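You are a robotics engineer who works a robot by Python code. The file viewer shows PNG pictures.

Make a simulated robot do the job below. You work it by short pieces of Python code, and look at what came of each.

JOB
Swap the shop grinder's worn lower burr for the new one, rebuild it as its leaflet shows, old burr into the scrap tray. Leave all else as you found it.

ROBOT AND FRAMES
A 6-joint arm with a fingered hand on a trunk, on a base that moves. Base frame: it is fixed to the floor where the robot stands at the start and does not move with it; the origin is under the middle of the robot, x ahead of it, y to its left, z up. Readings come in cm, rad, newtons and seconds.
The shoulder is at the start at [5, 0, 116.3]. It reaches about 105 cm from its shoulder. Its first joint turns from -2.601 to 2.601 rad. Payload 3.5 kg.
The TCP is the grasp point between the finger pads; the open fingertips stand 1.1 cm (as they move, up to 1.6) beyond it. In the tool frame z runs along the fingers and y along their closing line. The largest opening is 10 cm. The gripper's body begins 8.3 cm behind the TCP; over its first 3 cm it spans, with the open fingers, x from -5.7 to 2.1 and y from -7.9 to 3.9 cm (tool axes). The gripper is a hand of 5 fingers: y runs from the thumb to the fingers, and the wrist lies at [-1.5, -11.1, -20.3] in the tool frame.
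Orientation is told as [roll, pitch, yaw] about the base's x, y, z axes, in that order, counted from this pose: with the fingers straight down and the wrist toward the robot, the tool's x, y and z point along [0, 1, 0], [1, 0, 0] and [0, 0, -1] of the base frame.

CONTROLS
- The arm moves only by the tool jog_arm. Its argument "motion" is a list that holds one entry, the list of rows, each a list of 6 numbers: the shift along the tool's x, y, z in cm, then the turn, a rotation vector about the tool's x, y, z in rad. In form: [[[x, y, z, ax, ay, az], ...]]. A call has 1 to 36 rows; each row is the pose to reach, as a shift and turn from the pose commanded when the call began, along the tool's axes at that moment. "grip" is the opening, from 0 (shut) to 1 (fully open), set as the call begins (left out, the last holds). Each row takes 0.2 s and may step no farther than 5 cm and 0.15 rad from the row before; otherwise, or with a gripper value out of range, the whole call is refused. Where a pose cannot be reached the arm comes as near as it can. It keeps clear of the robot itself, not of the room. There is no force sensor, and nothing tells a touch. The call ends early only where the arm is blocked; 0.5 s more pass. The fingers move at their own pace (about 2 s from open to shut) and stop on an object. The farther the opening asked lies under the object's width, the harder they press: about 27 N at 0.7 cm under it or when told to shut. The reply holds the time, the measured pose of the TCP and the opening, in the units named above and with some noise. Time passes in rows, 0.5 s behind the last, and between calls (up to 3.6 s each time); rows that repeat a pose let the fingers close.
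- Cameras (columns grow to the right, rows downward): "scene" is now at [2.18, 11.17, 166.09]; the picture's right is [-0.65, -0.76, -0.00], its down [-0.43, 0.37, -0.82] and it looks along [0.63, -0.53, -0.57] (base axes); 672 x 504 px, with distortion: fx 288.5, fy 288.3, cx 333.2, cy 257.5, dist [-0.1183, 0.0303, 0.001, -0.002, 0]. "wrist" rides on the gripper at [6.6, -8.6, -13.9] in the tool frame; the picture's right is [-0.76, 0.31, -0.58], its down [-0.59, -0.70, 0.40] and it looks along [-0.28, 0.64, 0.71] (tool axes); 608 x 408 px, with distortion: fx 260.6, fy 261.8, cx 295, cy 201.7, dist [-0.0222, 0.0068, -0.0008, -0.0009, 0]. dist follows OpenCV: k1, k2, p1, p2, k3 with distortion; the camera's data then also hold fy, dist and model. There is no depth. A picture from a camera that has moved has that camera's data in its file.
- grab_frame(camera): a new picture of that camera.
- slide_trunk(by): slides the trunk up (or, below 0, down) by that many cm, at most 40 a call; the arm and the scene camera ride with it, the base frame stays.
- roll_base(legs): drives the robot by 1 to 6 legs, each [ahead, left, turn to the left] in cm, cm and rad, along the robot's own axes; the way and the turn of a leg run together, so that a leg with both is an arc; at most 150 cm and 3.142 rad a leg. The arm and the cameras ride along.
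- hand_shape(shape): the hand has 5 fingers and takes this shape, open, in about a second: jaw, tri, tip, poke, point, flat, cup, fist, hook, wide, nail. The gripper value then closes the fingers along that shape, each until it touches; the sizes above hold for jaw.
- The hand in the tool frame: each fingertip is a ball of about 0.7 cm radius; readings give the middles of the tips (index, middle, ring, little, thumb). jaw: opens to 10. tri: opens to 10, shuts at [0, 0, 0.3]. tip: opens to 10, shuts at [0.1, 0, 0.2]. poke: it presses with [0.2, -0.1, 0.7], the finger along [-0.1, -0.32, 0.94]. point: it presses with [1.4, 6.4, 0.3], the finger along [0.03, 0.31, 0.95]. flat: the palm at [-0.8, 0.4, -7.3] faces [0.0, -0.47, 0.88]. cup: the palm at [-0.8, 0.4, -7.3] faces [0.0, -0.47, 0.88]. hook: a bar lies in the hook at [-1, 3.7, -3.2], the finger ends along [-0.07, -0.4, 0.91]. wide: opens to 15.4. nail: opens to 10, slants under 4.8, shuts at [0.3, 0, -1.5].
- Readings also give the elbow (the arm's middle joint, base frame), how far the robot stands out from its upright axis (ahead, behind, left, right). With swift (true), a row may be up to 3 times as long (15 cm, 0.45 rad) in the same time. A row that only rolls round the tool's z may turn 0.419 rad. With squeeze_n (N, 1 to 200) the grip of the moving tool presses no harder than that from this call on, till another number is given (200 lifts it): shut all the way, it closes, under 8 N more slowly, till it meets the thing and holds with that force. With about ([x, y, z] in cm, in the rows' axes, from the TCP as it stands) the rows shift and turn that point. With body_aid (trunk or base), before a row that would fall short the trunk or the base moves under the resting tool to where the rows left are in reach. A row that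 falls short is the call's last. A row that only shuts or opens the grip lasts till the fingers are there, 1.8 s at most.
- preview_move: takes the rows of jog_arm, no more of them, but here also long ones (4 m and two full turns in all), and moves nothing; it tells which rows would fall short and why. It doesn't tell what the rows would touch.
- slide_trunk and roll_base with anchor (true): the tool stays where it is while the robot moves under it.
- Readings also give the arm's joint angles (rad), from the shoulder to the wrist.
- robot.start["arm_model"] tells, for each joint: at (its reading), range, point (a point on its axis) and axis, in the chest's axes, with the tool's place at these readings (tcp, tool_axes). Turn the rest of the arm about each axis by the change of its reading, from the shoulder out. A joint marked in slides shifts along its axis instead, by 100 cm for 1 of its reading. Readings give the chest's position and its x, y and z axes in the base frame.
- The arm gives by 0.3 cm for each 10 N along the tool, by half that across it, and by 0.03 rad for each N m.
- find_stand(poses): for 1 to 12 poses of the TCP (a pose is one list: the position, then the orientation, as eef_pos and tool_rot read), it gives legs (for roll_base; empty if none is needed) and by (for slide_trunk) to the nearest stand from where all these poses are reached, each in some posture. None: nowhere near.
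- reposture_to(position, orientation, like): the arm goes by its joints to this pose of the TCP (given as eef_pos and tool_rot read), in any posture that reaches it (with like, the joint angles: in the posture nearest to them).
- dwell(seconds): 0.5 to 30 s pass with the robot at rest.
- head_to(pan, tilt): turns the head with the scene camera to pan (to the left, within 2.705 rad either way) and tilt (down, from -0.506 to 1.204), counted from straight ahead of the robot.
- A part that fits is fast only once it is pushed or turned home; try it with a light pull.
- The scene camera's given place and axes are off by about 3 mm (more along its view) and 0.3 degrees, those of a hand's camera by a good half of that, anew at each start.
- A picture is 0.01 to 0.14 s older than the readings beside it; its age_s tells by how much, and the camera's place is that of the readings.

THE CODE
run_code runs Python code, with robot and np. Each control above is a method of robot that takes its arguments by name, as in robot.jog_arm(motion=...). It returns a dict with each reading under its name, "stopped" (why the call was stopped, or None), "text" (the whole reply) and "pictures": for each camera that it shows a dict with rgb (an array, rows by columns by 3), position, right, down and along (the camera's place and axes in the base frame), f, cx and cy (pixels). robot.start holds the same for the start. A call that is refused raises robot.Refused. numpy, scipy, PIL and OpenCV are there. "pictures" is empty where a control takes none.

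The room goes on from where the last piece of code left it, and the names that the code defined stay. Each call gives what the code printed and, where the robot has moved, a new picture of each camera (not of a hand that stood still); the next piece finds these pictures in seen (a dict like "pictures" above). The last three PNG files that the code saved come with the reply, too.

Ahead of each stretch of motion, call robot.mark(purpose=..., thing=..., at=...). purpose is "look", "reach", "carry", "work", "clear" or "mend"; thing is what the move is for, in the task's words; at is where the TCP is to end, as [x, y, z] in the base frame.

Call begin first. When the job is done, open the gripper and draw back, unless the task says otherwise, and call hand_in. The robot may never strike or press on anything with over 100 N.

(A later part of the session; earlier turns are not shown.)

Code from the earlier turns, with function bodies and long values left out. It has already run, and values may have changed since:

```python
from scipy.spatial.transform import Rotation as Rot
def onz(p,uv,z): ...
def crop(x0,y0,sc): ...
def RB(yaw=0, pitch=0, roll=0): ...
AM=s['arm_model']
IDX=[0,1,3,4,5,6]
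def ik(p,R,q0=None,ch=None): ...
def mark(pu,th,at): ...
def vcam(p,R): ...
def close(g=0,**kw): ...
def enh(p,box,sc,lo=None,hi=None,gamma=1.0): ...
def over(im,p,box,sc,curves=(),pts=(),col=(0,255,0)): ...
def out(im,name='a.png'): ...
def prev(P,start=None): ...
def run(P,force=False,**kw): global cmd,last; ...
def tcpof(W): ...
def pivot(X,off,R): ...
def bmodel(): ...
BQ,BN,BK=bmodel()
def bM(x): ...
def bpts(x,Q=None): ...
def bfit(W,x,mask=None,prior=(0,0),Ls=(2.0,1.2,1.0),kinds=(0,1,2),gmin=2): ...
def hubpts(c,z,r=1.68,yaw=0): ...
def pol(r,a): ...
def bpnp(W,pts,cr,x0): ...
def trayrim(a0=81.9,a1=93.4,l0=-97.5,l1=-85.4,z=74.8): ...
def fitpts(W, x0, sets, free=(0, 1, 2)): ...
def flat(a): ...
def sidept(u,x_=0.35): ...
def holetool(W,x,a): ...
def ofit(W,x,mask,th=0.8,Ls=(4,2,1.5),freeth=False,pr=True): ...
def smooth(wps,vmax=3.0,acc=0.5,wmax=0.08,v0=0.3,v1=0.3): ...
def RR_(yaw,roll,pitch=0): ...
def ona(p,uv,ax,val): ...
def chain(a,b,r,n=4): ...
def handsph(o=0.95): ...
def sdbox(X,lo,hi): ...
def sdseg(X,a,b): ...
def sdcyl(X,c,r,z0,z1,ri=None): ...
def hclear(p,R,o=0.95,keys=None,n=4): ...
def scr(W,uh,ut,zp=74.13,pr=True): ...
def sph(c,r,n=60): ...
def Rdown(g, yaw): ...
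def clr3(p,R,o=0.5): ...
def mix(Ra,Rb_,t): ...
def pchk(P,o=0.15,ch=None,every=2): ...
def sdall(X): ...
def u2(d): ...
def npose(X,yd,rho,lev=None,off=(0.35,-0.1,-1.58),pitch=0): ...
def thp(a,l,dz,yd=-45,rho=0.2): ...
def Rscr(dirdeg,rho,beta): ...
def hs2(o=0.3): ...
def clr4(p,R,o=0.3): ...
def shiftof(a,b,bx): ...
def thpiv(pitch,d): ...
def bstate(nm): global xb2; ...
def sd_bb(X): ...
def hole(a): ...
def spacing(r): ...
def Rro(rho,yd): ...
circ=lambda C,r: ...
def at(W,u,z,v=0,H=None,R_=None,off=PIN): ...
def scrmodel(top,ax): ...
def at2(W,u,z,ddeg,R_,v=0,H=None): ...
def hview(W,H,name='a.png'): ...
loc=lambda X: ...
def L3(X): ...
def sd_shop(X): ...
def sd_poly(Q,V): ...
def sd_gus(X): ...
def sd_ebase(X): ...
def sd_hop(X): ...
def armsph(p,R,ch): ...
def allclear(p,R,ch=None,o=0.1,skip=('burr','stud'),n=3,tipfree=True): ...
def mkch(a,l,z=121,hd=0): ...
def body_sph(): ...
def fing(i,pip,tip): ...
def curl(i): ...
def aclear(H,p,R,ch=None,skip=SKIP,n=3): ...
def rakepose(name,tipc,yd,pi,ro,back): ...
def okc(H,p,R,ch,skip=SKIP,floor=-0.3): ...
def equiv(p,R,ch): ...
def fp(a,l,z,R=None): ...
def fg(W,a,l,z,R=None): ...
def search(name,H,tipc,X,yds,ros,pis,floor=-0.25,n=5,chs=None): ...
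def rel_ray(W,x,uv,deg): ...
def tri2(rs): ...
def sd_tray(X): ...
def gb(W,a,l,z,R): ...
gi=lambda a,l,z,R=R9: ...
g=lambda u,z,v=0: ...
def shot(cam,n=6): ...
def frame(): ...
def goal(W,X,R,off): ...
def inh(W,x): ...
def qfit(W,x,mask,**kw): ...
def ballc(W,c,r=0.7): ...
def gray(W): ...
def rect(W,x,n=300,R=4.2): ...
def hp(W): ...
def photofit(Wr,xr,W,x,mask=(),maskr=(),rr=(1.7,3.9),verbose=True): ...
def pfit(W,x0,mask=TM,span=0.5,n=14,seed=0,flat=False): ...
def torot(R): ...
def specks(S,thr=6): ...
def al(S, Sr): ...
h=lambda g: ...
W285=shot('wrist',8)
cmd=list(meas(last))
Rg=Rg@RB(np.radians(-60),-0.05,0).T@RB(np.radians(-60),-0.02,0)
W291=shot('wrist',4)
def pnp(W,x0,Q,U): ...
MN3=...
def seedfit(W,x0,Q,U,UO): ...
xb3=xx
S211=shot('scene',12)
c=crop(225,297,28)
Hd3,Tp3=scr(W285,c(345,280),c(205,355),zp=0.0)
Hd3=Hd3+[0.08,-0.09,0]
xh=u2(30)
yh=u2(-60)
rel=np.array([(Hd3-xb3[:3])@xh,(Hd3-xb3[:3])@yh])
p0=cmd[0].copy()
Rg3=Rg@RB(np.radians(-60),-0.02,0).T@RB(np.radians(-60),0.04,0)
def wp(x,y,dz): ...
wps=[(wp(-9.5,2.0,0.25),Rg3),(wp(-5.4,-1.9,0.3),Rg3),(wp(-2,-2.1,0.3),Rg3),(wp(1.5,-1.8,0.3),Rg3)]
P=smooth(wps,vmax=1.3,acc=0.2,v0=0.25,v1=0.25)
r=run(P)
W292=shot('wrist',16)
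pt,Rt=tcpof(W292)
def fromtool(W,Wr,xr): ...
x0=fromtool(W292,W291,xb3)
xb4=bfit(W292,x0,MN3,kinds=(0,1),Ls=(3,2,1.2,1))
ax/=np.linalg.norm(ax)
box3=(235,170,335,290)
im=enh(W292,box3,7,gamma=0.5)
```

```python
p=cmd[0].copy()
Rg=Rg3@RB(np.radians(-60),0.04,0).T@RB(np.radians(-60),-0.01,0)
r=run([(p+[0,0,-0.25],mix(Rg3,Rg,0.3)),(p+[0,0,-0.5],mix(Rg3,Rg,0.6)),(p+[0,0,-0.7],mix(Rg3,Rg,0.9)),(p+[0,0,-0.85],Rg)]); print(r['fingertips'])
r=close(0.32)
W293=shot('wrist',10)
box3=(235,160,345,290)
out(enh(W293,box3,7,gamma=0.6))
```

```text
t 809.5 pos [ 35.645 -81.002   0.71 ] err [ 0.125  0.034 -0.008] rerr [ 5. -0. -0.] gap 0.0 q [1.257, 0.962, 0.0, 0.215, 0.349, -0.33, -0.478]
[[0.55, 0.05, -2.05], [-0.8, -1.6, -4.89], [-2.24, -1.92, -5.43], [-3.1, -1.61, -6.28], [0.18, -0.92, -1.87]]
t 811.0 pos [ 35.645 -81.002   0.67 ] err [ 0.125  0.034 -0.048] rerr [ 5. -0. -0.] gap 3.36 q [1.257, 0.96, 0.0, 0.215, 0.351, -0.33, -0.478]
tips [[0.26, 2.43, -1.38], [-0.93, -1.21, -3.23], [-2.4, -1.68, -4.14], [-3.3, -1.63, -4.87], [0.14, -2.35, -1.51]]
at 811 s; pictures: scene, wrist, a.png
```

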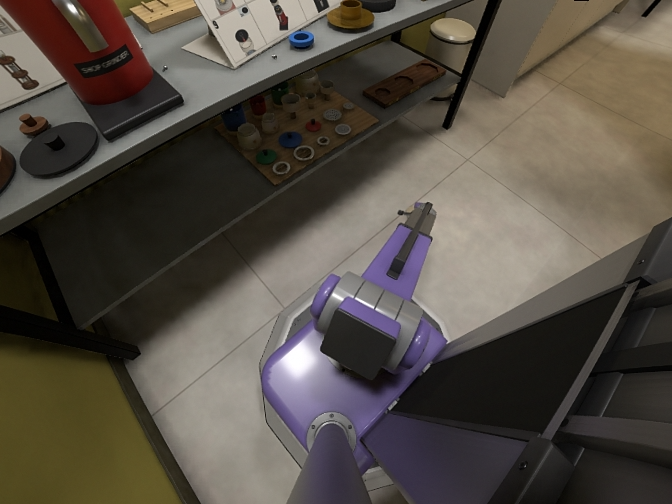

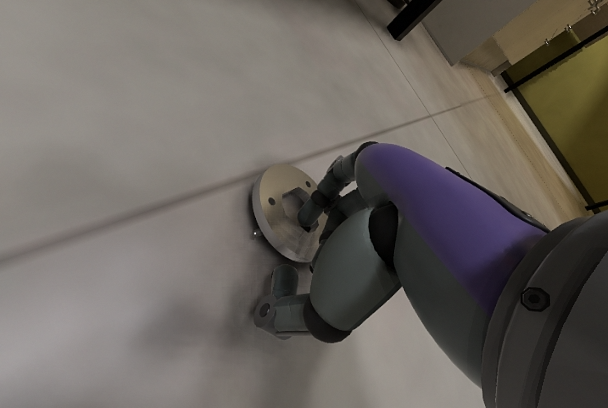

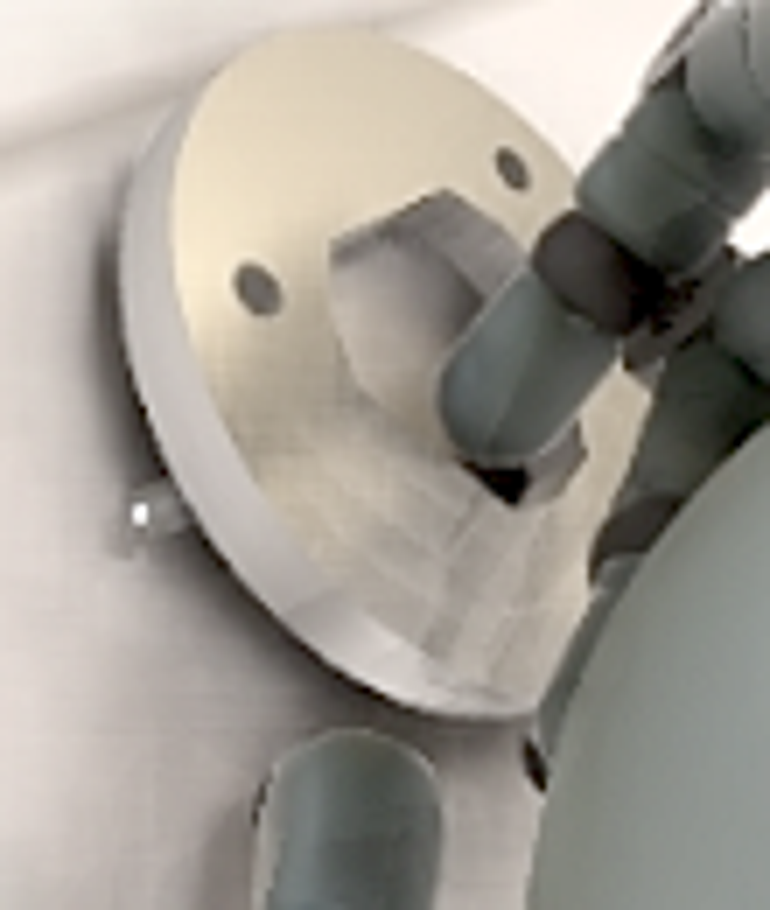

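```python
c=crop(235,160,7)
UO=[np.array(c(*u)) for u in [(330,28),(215,75),(175,200),(190,380),(260,530),(350,620),(450,75),(560,160),(480,690)]]
x0=seedfit(W293,xb4*[1,1,0.7,0,0,1],[pol(2.81,120),pol(2.81,0),pol(1.8,26.4),pol(1.8,93.6)],[c(258,288),c(512,169),c(443,187),c(329,243)],UO)
MN4=[np.array([c(540,700),c(590,520),c(640,380),c(1000,100),c(1000,1100),c(500,1100)]),np.array([c(425,390),c(460,475),c(540,475),c(750,200),c(660,30),c(550,190),c(510,270)])]
xb5=bfit(W293,x0,MN4,kinds=(0,1),Ls=(1.5,1.2,1)); print(inh(W293,xb5), 'lowest underside',bpts(xb5)[:,2].min()-0.6)
out(over(enh(W293,box3,7,gamma=0.6),W293,np.array(box3),7,curves=[bpts(xb5)]))
pt,Rt=tcpof(W293); print(pt,W293['cmd'][0])
print('tip of screw',onz(W293,c(140,520),0.3), Rt.T@(onz(W293,c(140,520),0.3)-pt))
for rr in (1.5,3.75): X=bpts(xb5,np.array([pol(rr,180)]))[0]; print(rr,X,Rt.T@(X-pt))
```

```text
seed rms 0.71
bfit [ 37.636 -83.399   1.121] tilt [ 8.7 -2. ] yaw -57.9 n 54 rms 0.32
(array([ 0.54,  3.18, -0.42]), array([-0.105,  0.12 , -0.987])) lowest underside -0.05758655105576793
[ 35.591 -80.914   0.676] [ 35.52  -81.036   0.718]
tip of screw [ 37.62  -79.412   0.3  ] [ 2.506 -0.301  0.375]
1.5 [ 36.835 -82.141   1.284] [ 0.472  1.687 -0.596]
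3.75 [ 35.635 -80.254   1.529] [ 0.365 -0.546 -0.856]
at 811 s; pictures: a.png
```

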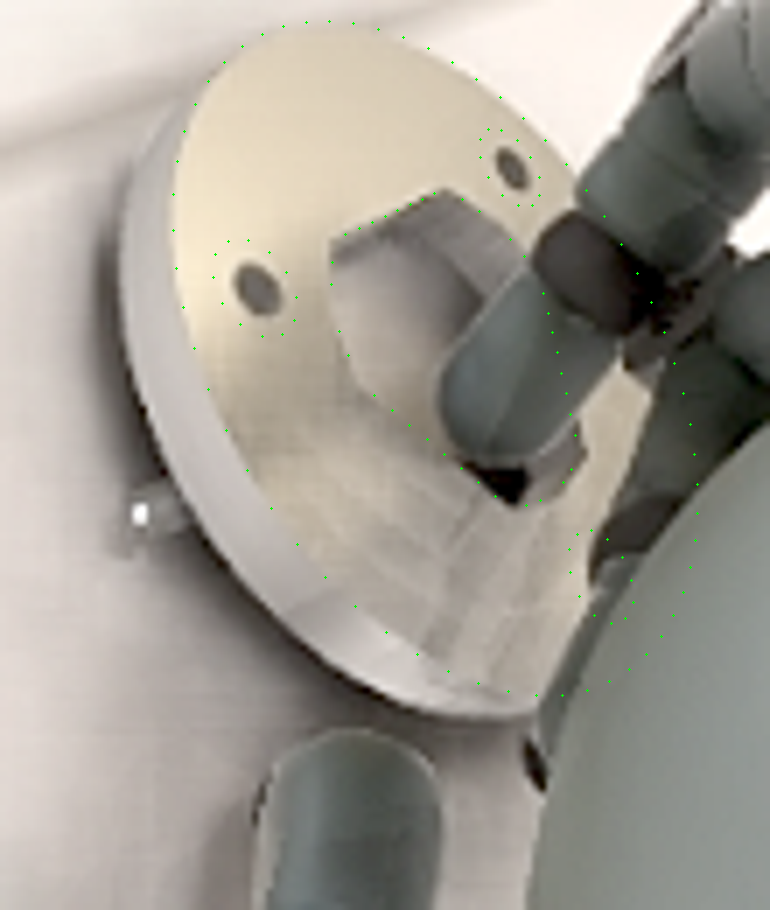

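```python
Rn=RB(np.radians(-58),-0.01,0)
Xw=bpts(xb5,np.array([pol(2.62,180)]))[0]
pg,Rg=goal(W293,Xw,Rn,[0.42,0,-1.9]); p=cmd[0].copy(); print(pg,p)
mark('reach','new burr',pg)
P=[(np.r_[(p[:2]+pg[:2])/2,p[2]-0.05],mix(cmd[1],Rg,0.6)),(np.r_[pg[:2],p[2]-0.3],Rg),(np.r_[pg[:2],pg[2]+0.45],Rg),(np.r_[pg[:2],pg[2]+0.15],Rg),(pg,Rg)]
r=run(P); print(r['fingertips'])
W294=shot('wrist',8)
xb6=bfit(W294,xb5,MN4,kinds=(0,1),Ls=(3,2,1.2,1)); print(inh(W294,xb6), 'lowest underside',bpts(xb6)[:,2].min()-0.6)
box3=(240,150,350,300)
out(over(enh(W294,box3,6.5,gamma=0.6),W294,np.array(box3),6.5,curves=[bpts(xb6)]))
pt,Rt=tcpof(W294); print(pt)
for rr in (1.5,3.75): X=bpts(xb6,np.array([pol(rr,180)]))[0]; print(rr,X,Rt.T@(X-pt))
```

```text
[ 35.82  -81.563  -0.452] [ 35.52  -81.036   0.718]
t 812.6 pos [ 35.765 -81.581  -0.32 ] err [-0.055 -0.019  0.132] rerr [ 1.  3. -4.] gap 3.39 q [1.262, 0.953, 0.0, 0.227, 0.426, -0.33, -0.59]
[[0.26, 2.43, -1.38], [-0.93, -1.21, -3.23], [-2.4, -1.68, -4.14], [-3.3, -1.63, -4.87], [0.14, -2.35, -1.51]]
bfit [ 37.555 -83.467   1.132] tilt [ 8.  -1.2] yaw -57.5 n 53 rms 0.32
(array([ 0.5 ,  2.67, -1.43]), array([-0.097,  0.121, -0.988])) lowest underside 0.006127060200850187
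[ 35.724 -81.483  -0.333]
1.5 [ 36.747 -82.213   1.292] [ 0.474  1.181 -1.613]
3.75 [ 35.535 -80.333   1.532] [ 0.434 -1.052 -1.881]
at 813 s; pictures: scene, wrist, a.png
```

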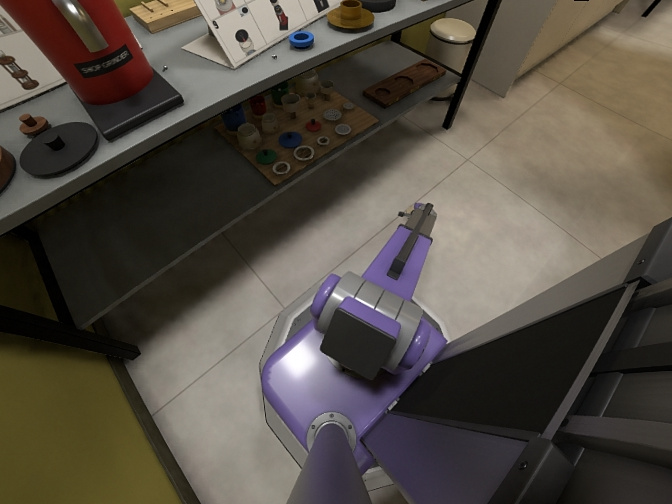

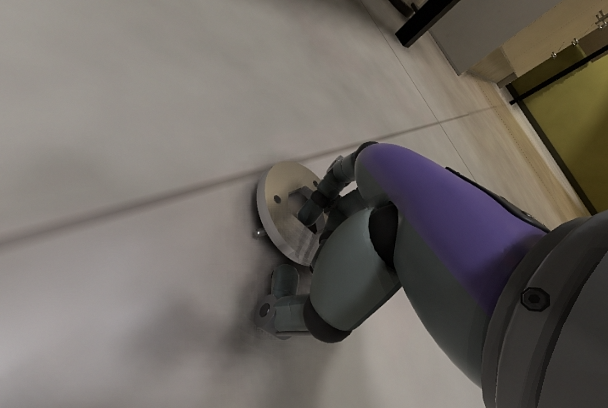

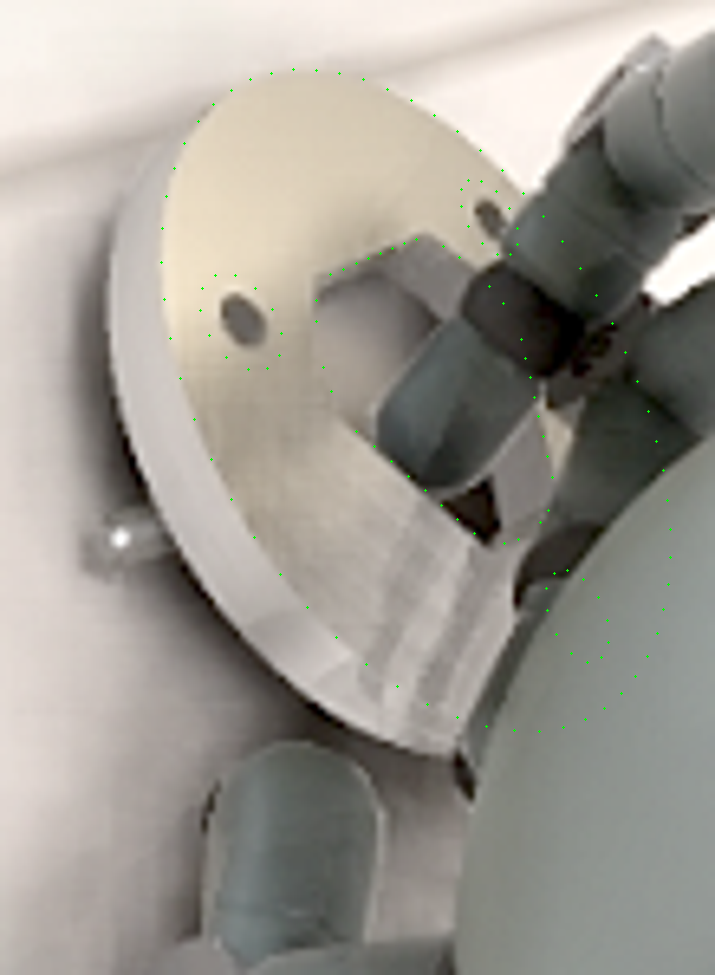

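```python
pg=pg+[0,0,-0.15]
r=run([(pg,Rg)]*7,grip=0,squeeze_n=14); print(r['fingertips'],spacing(r))
W295=shot('wrist',8)
xb7=bfit(W295,xb6,MN4,kinds=(0,1),Ls=(3,2,1.2,1)); print(inh(W295,xb7), 'lowest underside',bpts(xb7)[:,2].min()-0.6)
out(over(enh(W295,box3,6.5,gamma=0.6),W295,np.array(box3),6.5,curves=[bpts(xb7)]))
pt,Rt=tcpof(W295); print(pt)
for rr in (1.5,3.75): X=bpts(xb7,np.array([pol(rr,180)]))[0]; print(rr,X,Rt.T@(X-pt))
```

```text
t 814.5 pos [ 35.763 -81.468  -0.57 ] err [-0.058  0.095  0.032] rerr [ 1.  3. -4.] gap 1.46 q [1.26, 0.951, 0.0, 0.227, 0.424, -0.328, -0.586]
[[0.31, 1.38, -1.4], [-0.79, -1.5, -4.21], [-2.35, -1.9, -4.89], [-3.13, -1.79, -5.87], [0.36, -1.61, -1.54]] 2.9936933710719273
bfit [ 37.689 -83.686   0.911] tilt [ 8.1 -3. ] yaw -58.8 n 53 rms 0.25
(array([ 0.42,  2.76, -1.31]), array([-0.126,  0.104, -0.987])) lowest underside -0.2522201510559423
[ 35.872 -81.585  -0.432]
1.5 [ 36.908 -82.413   1.052] [ 0.432  1.268 -1.471]
3.75 [ 35.737 -80.503   1.262] [ 0.446 -0.969 -1.709]
at 815 s; pictures: scene, wrist, a.png
```

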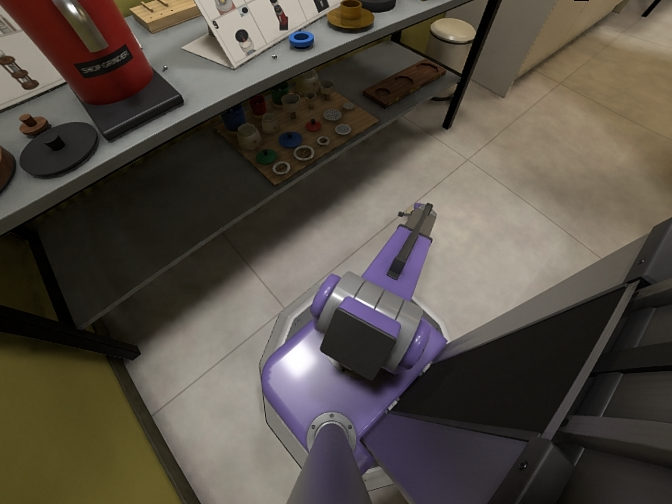

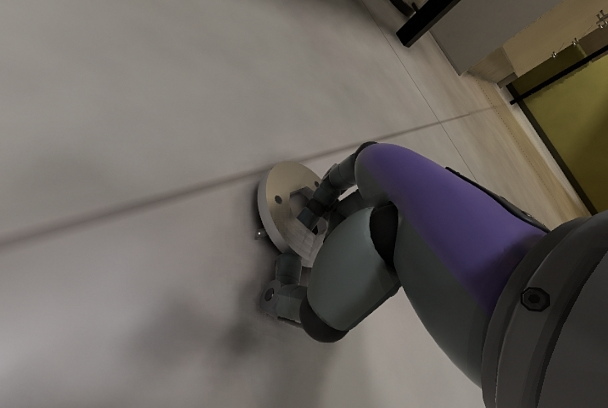

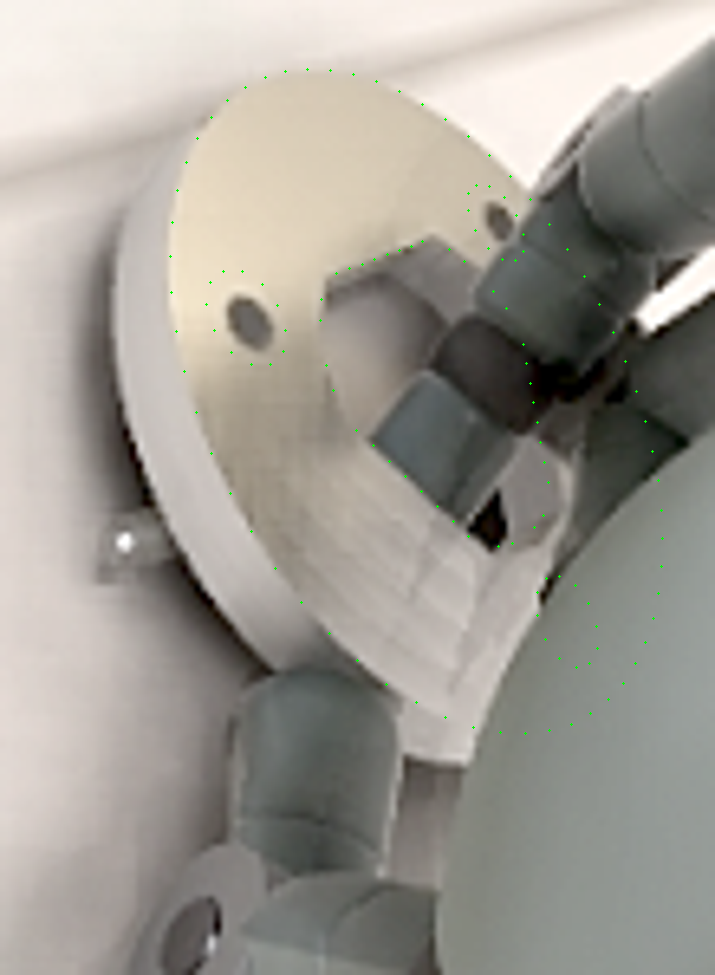

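```python
p=cmd[0].copy()
mark('carry','new burr',p+[0,0,2])
r=run([(p+[0,0,d],Rg) for d in (0.3,0.7,1.2,1.7,2.0)]); print(r['fingertips'],spacing(r))
W296=shot('wrist',8)
xb8=bfit(W296,fromtool(W296,W295,xb7),MN4,kinds=(0,1),Ls=(4,3,2,1.2,1)); print(inh(W296,xb8), 'lowest underside',bpts(xb8)[:,2].min()-0.6)
box3=(230,150,350,300)
out(over(enh(W296,box3,6.5,gamma=0.6),W296,np.array(box3),6.5,curves=[bpts(xb8)]))
pt,Rt=tcpof(W296); print(pt)
for rr in (1.5,3.75): X=bpts(xb8,np.array([pol(rr,180)]))[0]; print(rr,X,Rt.T@(X-pt))
```

```text
t 815.9 pos [ 36.015 -81.685   1.42 ] err [ 0.194 -0.122  0.022] rerr [ 2.  5. -4.] gap 1.46 q [1.26, 0.974, 0.0, 0.216, 0.394, -0.351, -0.555]
[[0.61, 1.5, -1.37], [-0.86, -1.59, -4.86], [-2.25, -2.03, -5.31], [-3.1, -1.76, -6.35], [0.36, -1.61, -1.54]] 3.1246599815019875
bfit [ 37.878 -83.275   2.988] tilt [8.1 2.5] yaw -56.1 n 60 rms 0.35
(array([ 0.83,  2.5 , -1.5 ]), array([-0.046,  0.155, -0.987])) lowest underside 1.8351775992331283
[ 35.85  -81.615   1.461]
1.5 [ 37.046 -82.045   3.2  ] [ 0.773  1.019 -1.733]
3.75 [ 35.797 -80.201   3.517] [ 0.686 -1.203 -2.077]
at 816 s; pictures: scene, wrist, a.png
```

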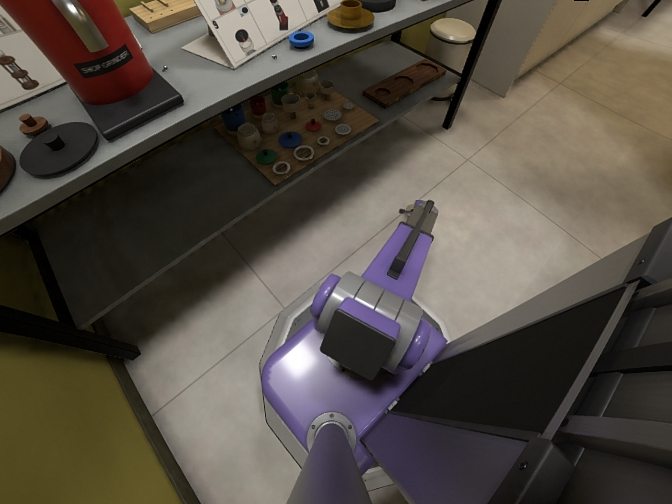

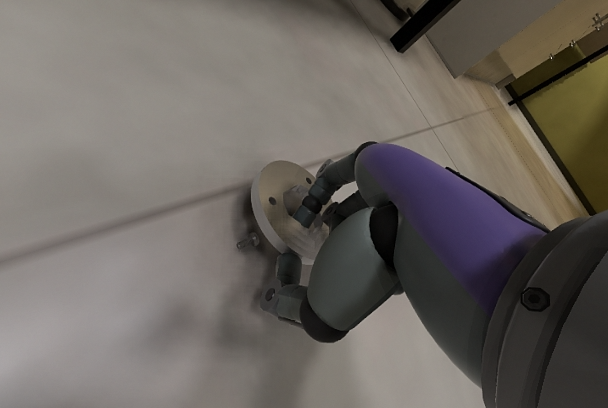

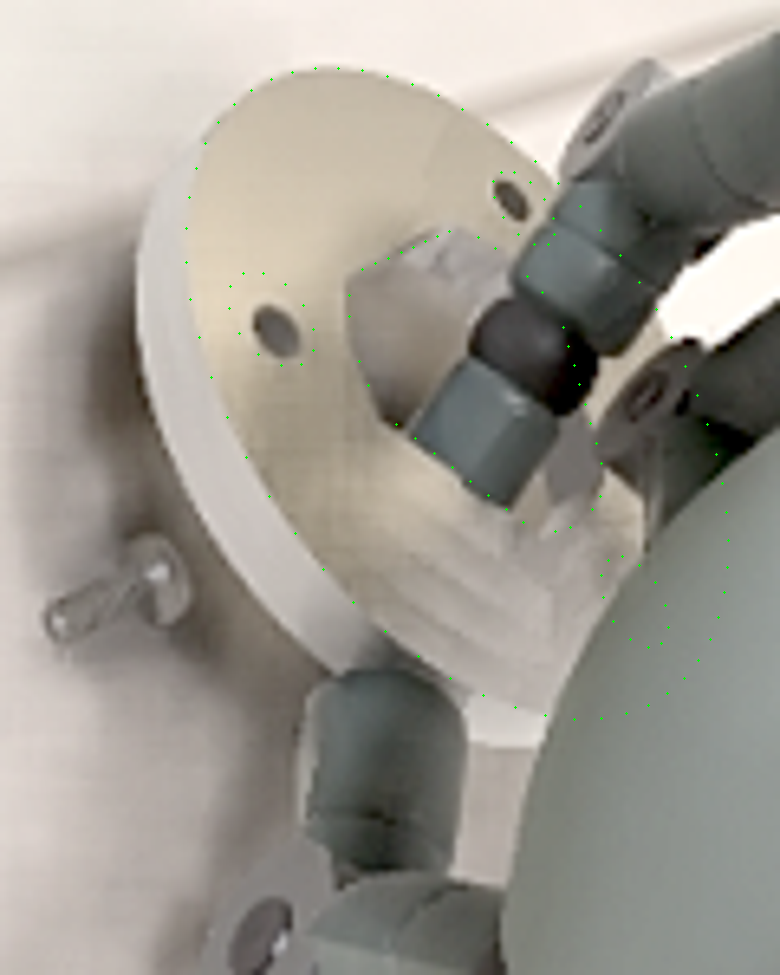

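```python
PN=np.array([0.45,0,-1.5])
def rotp(R,dp,yaw=-58): return Rot.from_rotvec(dp*u2(yaw+90)).as_matrix()@R
R0g=cmd[1].copy(); X0=cmd[0]+R0g@PN; print('pinch',X0)
yh=u2(-58); xh=u2(32)
Rp=rotp(R0g,0.45); print(Rp[:,1],Rp[:,2])
# far underside corner in the tool frame
pt,Rt=tcpof(W296); E=Rt.T@(bpts(xb8,np.array([[3.75,0,-0.6]]))[0]-pt); print(E, 'drop below pinch',(Rp@(E-PN))[2])
hc=-(Rp@(E-PN))[2]
X1=np.r_[(X0-3.0*xh)[:2],hc+0.3]; X2=np.r_[X1[:2],hc-1.3]
wps=[pivot(X1,PN,Rp)]
P=smooth(wps,vmax=1.0,acc=0.3,wmax=0.08,v0=0.3,v1=0.3)+[pivot(X1+(X2-X1)*s,PN,Rp) for s in (0.2,0.4,0.6,0.8,1.0)]
print(len(P),[round((p_+R_@E)[2],2) for p_,R_ in P])
mark('mend','new burr',P[-1][0])
r=run(P); print(r['fingertips'],spacing(r))
W297=shot('wrist',6)
out(enh(W297,box3,6.5,gamma=0.6))
```

```text
pinch [ 36.191 -81.299   2.896]
[ 0.482 -0.769 -0.419] [-0.224  0.354 -0.908]
[ 1.005  6.11  -0.336] drop below pinch -3.6186936326191477
13 [np.float64(1.73), np.float64(1.54), np.float64(1.3), np.float64(1.05), np.float64(0.8), np.float64(0.57), np.float64(0.4), np.float64(0.3), np.float64(-0.02), np.float64(-0.34), np.float64(-0.66), np.float64(-0.98), np.float64(-1.3)]
t 818.8 pos [ 33.002 -82.64    0.98 ] err [ 0.073 -0.043  0.022] rerr [-4. -4. -4.] gap 1.44 q [1.274, 1.072, 0.0, 0.284, 0.066, -0.86, -0.279]
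[[0.35, 1.28, -1.5], [-0.86, -1.59, -4.86], [-2.29, -1.85, -5.51], [-3.1, -1.76, -6.35], [0.57, -1.71, -1.41]] 2.9994332798047036
at 819 s; pictures: scene, wrist, a.png
```

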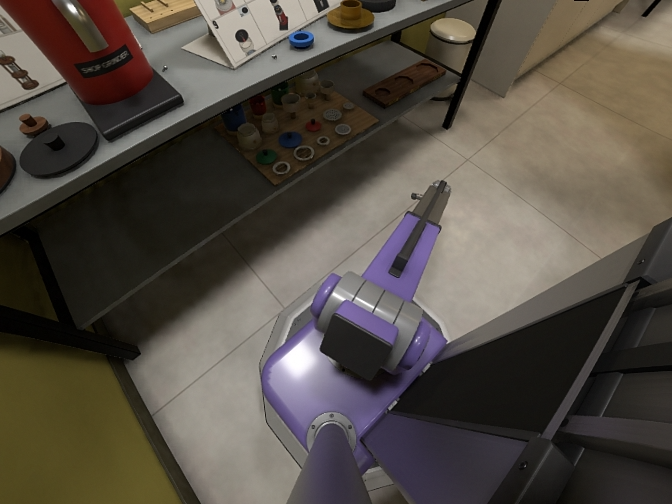

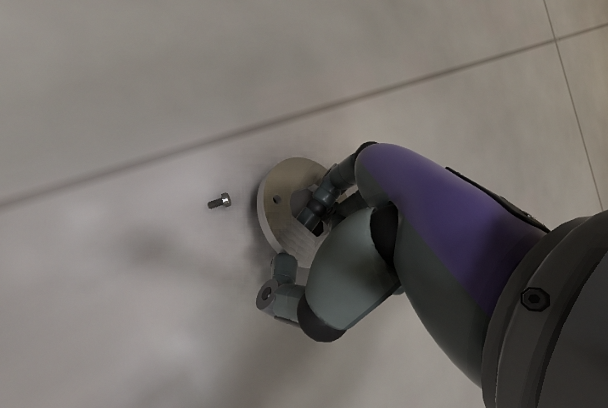

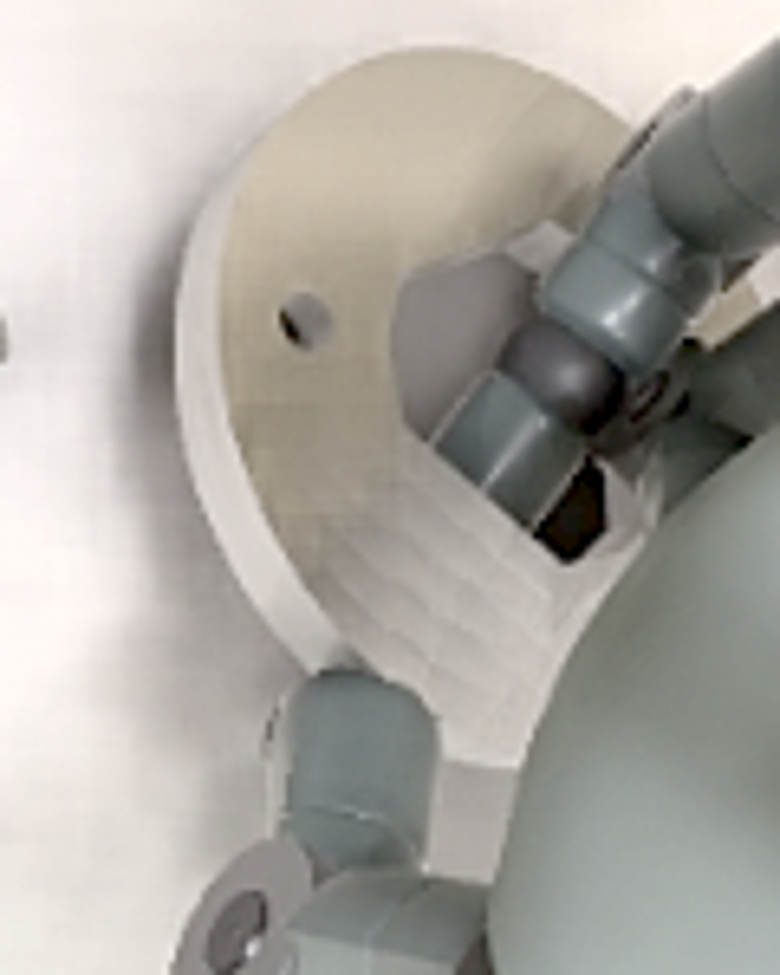

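```python
c=crop(230,150,6.5)
UO=[np.array(c(*u)) for u in [(440,44),(330,75),(250,160),(219,300),(240,470),(320,600),(550,70),(615,115),(480,762)]]
x0=seedfit(W297,fromtool(W297,W296,xb8),[pol(2.81,120),pol(1.8,26.4),pol(1.8,93.6),pol(1.8,-146.4)],[c(305,320),c(550,220),c(405,275),c(568,563)],UO)
MN5=[np.array([c(510,790),c(540,650),c(650,480),c(680,330),c(1000,100),c(1000,1100),c(500,1100)]),np.array([c(425,450),c(530,545),c(600,470),c(800,200),c(690,60),c(600,170),c(530,290)]),np.array([c(280,690),c(340,650),c(450,700),c(450,900),c(280,900)])]
xb9=bfit(W297,x0,MN5,kinds=(0,1),Ls=(1.5,1.2,1)); print(inh(W297,xb9), 'lowest underside',bpts(xb9,BQ+[0,0,-0.6])[:,2].min())
out(over(enh(W297,box3,6.5,gamma=0.6),W297,np.array(box3),6.5,curves=[bpts(xb9)]))
pt,Rt=tcpof(W297); print(pt)
for rr in (1.5,3.75): X=bpts(xb9,np.array([pol(rr,180)]))[0]; print(rr,X,Rt.T@(X-pt))
```

```text
seed rms 0.76
bfit [ 35.009 -85.012   2.055] tilt [18.3  9.2] yaw -63.9 n 43 rms 0.32
(array([ 0.46,  2.31, -2.08]), array([-0.034, -0.074, -0.997])) lowest underside 0.1813854903022405
[ 33.043 -82.738   1.131]
1.5 [ 34.391 -83.75    2.58 ] [ 0.606  0.823 -1.974]
3.75 [ 33.464 -81.857   3.367] [ 0.82  -1.411 -1.814]
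at 819 s; pictures: a.png
```

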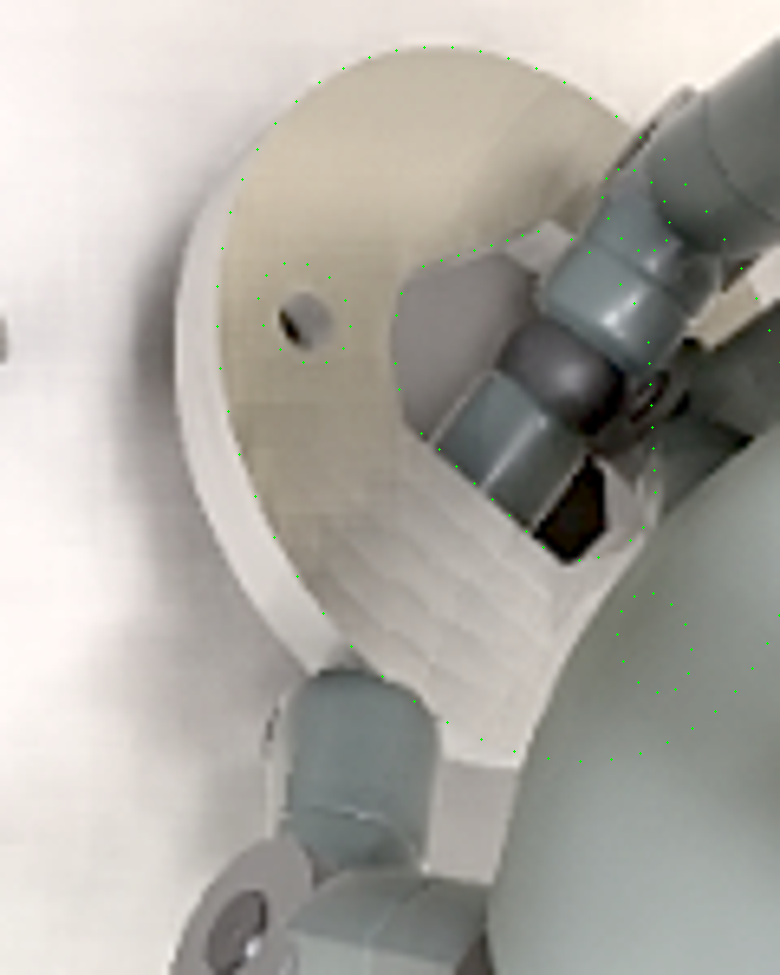

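```python
def Rph(yaw,ph): return RB(np.radians(yaw),np.radians(ph),0)
res=[]
for (a,l) in [(33,-75),(30,-70),(30,-64),(36,-64),(24,-70),(40,-60)]:
    for yw in (-58,-80,-100,-115,-130):
        q=None; worst=9; 
        for ph in (20,45,70,95):
            p_,R_=pivot([a,l,6.3],PN,Rph(yw,ph)); q,bad=ik(p_,R_,q)
            rg=np.array(AM['range']); m=np.minimum(q-rg[:,0],rg[:,1]-q)[IDX]*np.array([1,1,4,1,1,1]); worst=min(worst,m.min())
        print((a,l),yw,round(worst,2),q.round(2))
```

```text
(33, -75) -58 -0.47 [ 1.19  1.06  0.    0.45 -0.15 -2.07 -0.15]
(33, -75) -80 -0.44 [ 1.28  1.06  0.    0.44  0.13 -2.07  0.13]
(33, -75) -100 -0.36 [ 1.36  1.05  0.    0.42  0.37 -1.99  0.38]
(33, -75) -115 -0.25 [ 1.42  1.03  0.    0.4   0.54 -1.9   0.55]
(33, -75) -130 -0.13 [ 1.47  1.01  0.    0.36  0.69 -1.78  0.69]
(30, -70) -58 -0.27 [ 1.2   1.03  0.    0.4  -0.16 -2.03 -0.16]
(30, -70) -80 -0.25 [ 1.3   1.03  0.    0.39  0.11 -2.04  0.11]
(30, -70) -100 -0.17 [ 1.39  1.01  0.    0.37  0.35 -1.97  0.35]
(30, -70) -115 -0.07 [ 1.45  1.    0.    0.35  0.51 -1.88  0.51]
(30, -70) -130 0.05 [ 1.5   0.97  0.    0.32  0.66 -1.77  0.64]
(30, -64) -58 -0.08 [ 1.17  1.    0.    0.35 -0.12 -2.   -0.12]
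(30, -64) -80 -0.05 [ 1.27  0.99  0.    0.34  0.13 -2.    0.13]
(30, -64) -100 0.03 [ 1.37  0.98  0.    0.32  0.36 -1.93  0.35]
(30, -64) -115 0.13 [ 1.43  0.96  0.    0.3   0.52 -1.84  0.49]
(30, -64) -130 0.25 [ 1.49  0.93  0.    0.27  0.66 -1.73  0.62]
(36, -64) -58 -0.17 [ 1.09  1.02  0.    0.37 -0.05 -2.03 -0.05]
(36, -64) -80 -0.12 [ 1.19  1.01  0.    0.36  0.21 -2.    0.21]
(36, -64) -100 -0.02 [ 1.28  0.99  0.    0.34  0.43 -1.91  0.42]
(36, -64) -115 0.09 [ 1.34  0.96  0.    0.31  0.59 -1.81  0.56]
(36, -64) -130 0.22 [ 1.39  0.93  0.    0.28  0.73 -1.68  0.68]
(24, -70) -58 -0.19 [ 1.27  1.02  0.    0.38 -0.23 -2.01 -0.23]
(24, -70) -80 -0.19 [ 1.38  1.02  0.    0.38  0.04 -2.03  0.04]
(24, -70) -100 -0.13 [ 1.47  1.01  0.    0.36  0.28 -1.99  0.27]
(24, -70) -115 -0.05 [ 1.53  0.99  0.    0.34  0.44 -1.91  0.44]
(24, -70) -130 0.06 [ 1.59  0.97  0.    0.32  0.6  -1.81  0.58]
(40, -60) -58 -0.12 [ 1.01  1.01  0.    0.36  0.02 -2.02  0.02]
(40, -60) -80 -0.06 [ 1.12  0.99  0.    0.35  0.28 -1.97  0.27]
(40, -60) -100 0.06 [ 1.21  0.97  0.    0.32  0.49 -1.87  0.48]
(40, -60) -115 0.17 [ 1.26  0.94  0.    0.29  0.64 -1.76  0.61]
(40, -60) -130 0.25 [ 1.31  0.91  0.    0.25  0.78 -1.62  0.71]
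at 819 s; pictures: none, as the robot has not moved
```

```python
Xs=cmd[0]+cmd[1]@PN; Rs=cmd[1].copy(); print(Xs)
dR=Rs@Rph(-58,25.2).T; print(Rot.from_matrix(dR).as_rotvec())
def stand(s):
    yw=-58-57*s; ph=25.2+(95-25.2)*s
    h=0.7+6.45*np.sin(np.radians(min(ph+8,90)))+0.3*np.cos(np.radians(min(ph+8,90)))
    return pivot([Xs[0]+(33.0-Xs[0])*min(1,s*1.15),Xs[1]+(-64-Xs[1])*min(1,s*1.15),h],PN,Rph(yw,ph))
n=22; ss=(1-np.cos(np.pi*np.arange(1,n+1)/n))/2
P=[]
for i,s in enumerate(ss):
    p_,R_=stand(s); w=min(1,(i+1)/5); p0_,_=stand(0)
    P.append((p_+(1-w)*(cmd[0]-p0_),R_))
print(max(Rot.from_matrix(P[i+1][1]@P[i][1].T).magnitude() for i in range(n-1)))
print(prev(P))
```

```text
[ 33.647 -82.889   2.319]
[-0.007 -0.003  0.002]
0.11190486299810871
(True, 'every row is in reach\nfingertips at the last pose, as now bent (base frame): [[13.4, -70.6, 5.9], [10.2, -72.6, 8.4], [8.7, -72.0, 8.7], [7.5, -72.1, 8.4], [13.5, -70.8, 8.8]]')
at 819 s; pictures: scene, wrist
```

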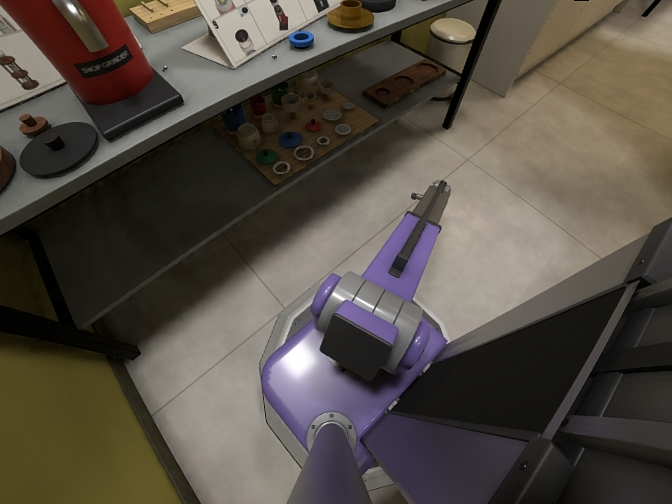

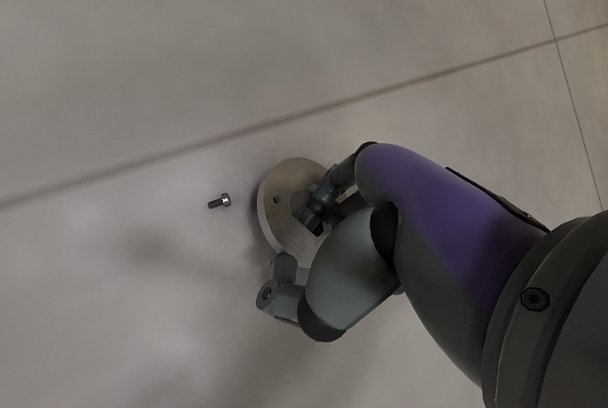

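```python
mark('mend','new burr',P[-1][0])
r=run(P); print(r['fingertips'],spacing(r))
W298=shot('wrist',6)
pt,Rt=tcpof(W298); print(pt)
# burr pose in a tool-fixed virtual frame (hand taken as vertical), so that the fit keeps small tilts
def virt(W):
    V=dict(W); v=vcam(np.zeros(3),RB(0,0,0))
    for k in ('position','right','down','along'): V[k]=v[k]
    return V
V7=virt(W297); xv=fromtool(V7,W297,xb9); V8=virt(W298)
xv=bfit(V8,xv,MN5,kinds=(0,1),Ls=(4,3,2,1.2,1)); print(inh(V8,xv))
out(over(enh(W298,box3,6.5,gamma=0.6),V8,np.array(box3),6.5,curves=[bpts(xv)]))
```

```text
t 823.5 pos [ 33.277 -62.481   7.29 ] err [ 0.054 -0.026  0.009] rerr [4. 3. 1.] gap 1.4 q [1.388, 0.97, 0.0, 0.298, 0.55, -1.838, 0.539]
[[0.53, 1.56, -1.44], [-0.86, -1.59, -4.86], [-2.29, -1.85, -5.51], [-3.1, -1.76, -6.35], [0.39, -1.56, -1.55]] 3.1250759990758628
[ 33.236 -62.652   7.266]
bfit [2.289 0.677 2.044] tilt [-0.7  5.2] yaw -15.3 n 45 rms 0.42
(array([ 0.68,  2.29, -2.04]), array([ 0.012,  0.09 , -0.996]))
at 824 s; pictures: scene, wrist, a.png
```

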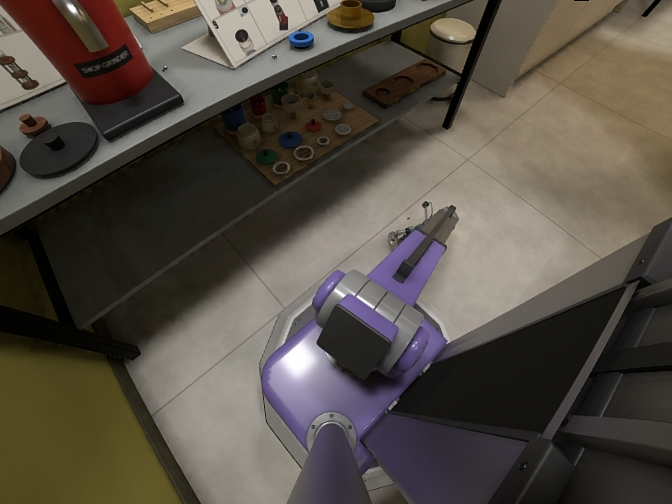

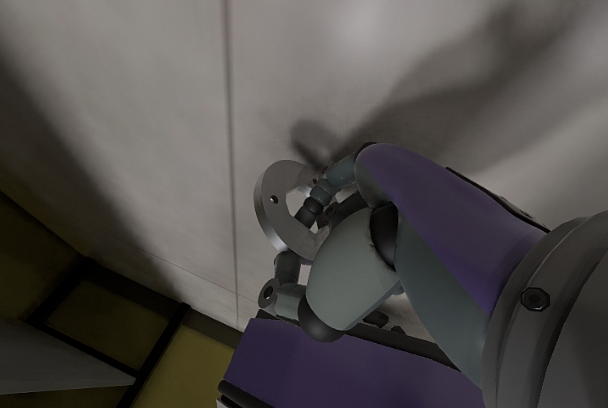

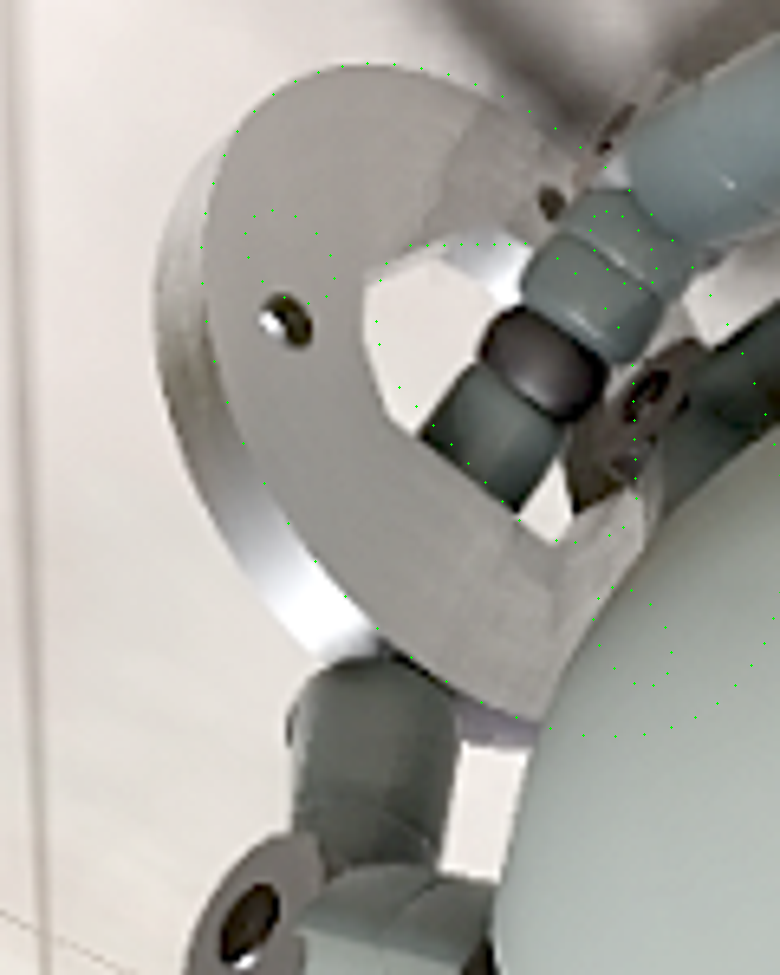

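```python
c=crop(230,150,6.5)
UO=[np.array(c(*u)) for u in [(370,63),(270,100),(215,190),(204,280),(235,430),(310,550),(420,670),(530,718),(480,92),(570,150)]]
x0=seedfit(V8,xv*[1,1,1,1,1,0],[pol(2.81,120),pol(2.81,0),pol(1.8,93.6),pol(1.8,-146.4),pol(1.8,146.4)],[c(286,321),c(552,203),c(368,278),c(555,547),c(388,415)],UO)
xv=bfit(V8,x0,MN5,kinds=(0,1),Ls=(1.5,1.2,1)); print(inh(V8,xv))
out(over(enh(W298,box3,6.5,gamma=0.6),V8,np.array(box3),6.5,curves=[bpts(xv)]))
Tv=RB(0,0,0)
def toW(W,X): pt,Rt=tcpof(W); return pt+(np.atleast_2d(X)@Tv)@Rt.T
print('low',toW(W298,bpts(xv))[:,2].min(),toW(W298,bpts(xv,BQ+[0,0,-0.65]))[:,2].min())
n_=tcpof(W298)[1]@Tv.T@bM(xv)[:,2]; print('normal',n_,np.degrees(np.arccos(n_[2])))
for rr in (1.5,3.75): print(rr,bpts(xv,np.array([pol(rr,180)]))[0]@Tv)
```

```text
seed rms 0.79
bfit [2.734 0.618 1.387] tilt [3.1 4.7] yaw 0.2 n 54 rms 0.32
(array([ 0.62,  2.73, -1.39]), array([-0.054,  0.082, -0.995]))
low 0.725487351331159 0.8372830822037578
normal [-0.465 -0.868 -0.172] 99.9037416796168
1.5 [ 0.609  1.239 -1.51 ]
3.75 [ 0.596 -1.003 -1.694]
at 824 s; pictures: a.png
```

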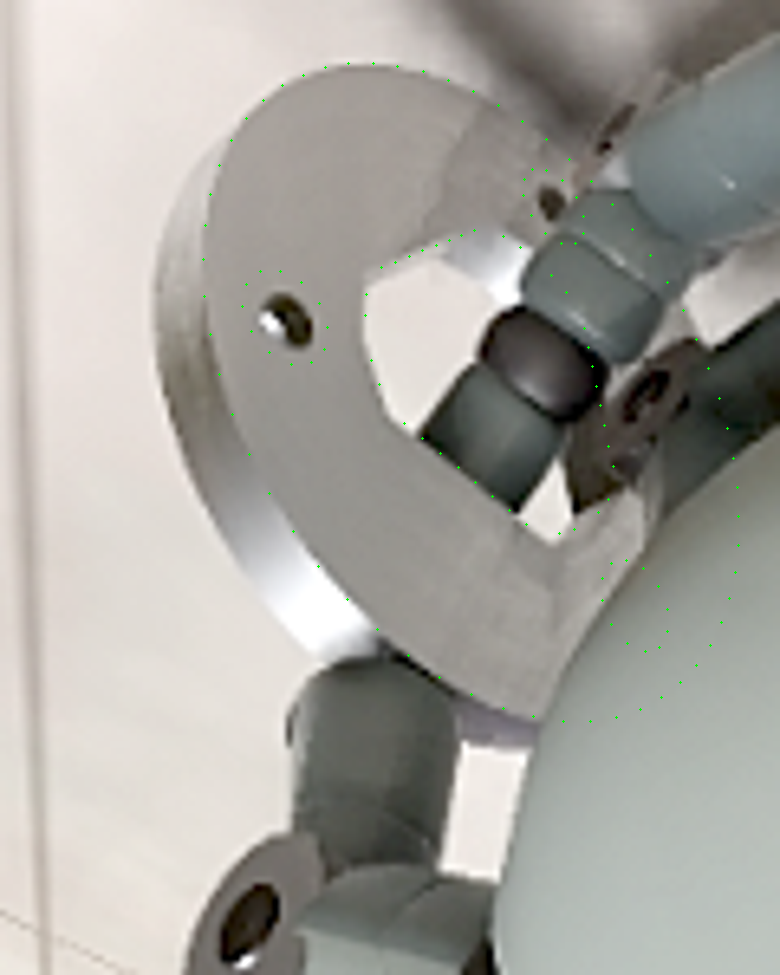

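```python
p=cmd[0].copy(); R=cmd[1].copy()
r=run([(p+[0,0,-0.35],R),(p+[0,0,-0.65],R)]); print(r['fingertips'])
p=cmd[0].copy(); zt=R[:,2]*[1,1,0]
r=run([(p,R)]*3+[(p+0.3*zt,R),(p+0.6*zt,R)],grip=0.29); print(r['fingertips'],spacing(r))
W299=shot('wrist',4)
out(enh(W299,(230,140,370,310),5.6,gamma=0.6))
```

```text
t 824.3 pos [ 32.964 -62.48    6.61 ] err [-0.259 -0.025 -0.021] rerr [5. 3. 3.] gap 1.4 q [1.389, 0.963, 0.0, 0.304, 0.548, -1.833, 0.532]
[[0.53, 1.56, -1.44], [-0.86, -1.59, -4.86], [-2.29, -1.85, -5.51], [-3.1, -1.76, -6.35], [0.39, -1.56, -1.55]]
t 826.4 pos [ 33.373 -61.817   6.62 ] err [-0.104  0.097 -0.011] rerr [1. 4. 3.] gap 2.84 q [1.382, 0.96, 0.0, 0.298, 0.552, -1.826, 0.536]
[[0.22, 2.19, -1.31], [-0.94, -1.17, -3.36], [-2.32, -1.67, -4.15], [-3.3, -1.59, -4.85], [0.17, -2.22, -1.41]] 4.4114170059063795
at 827 s; pictures: scene, wrist, a.png
```

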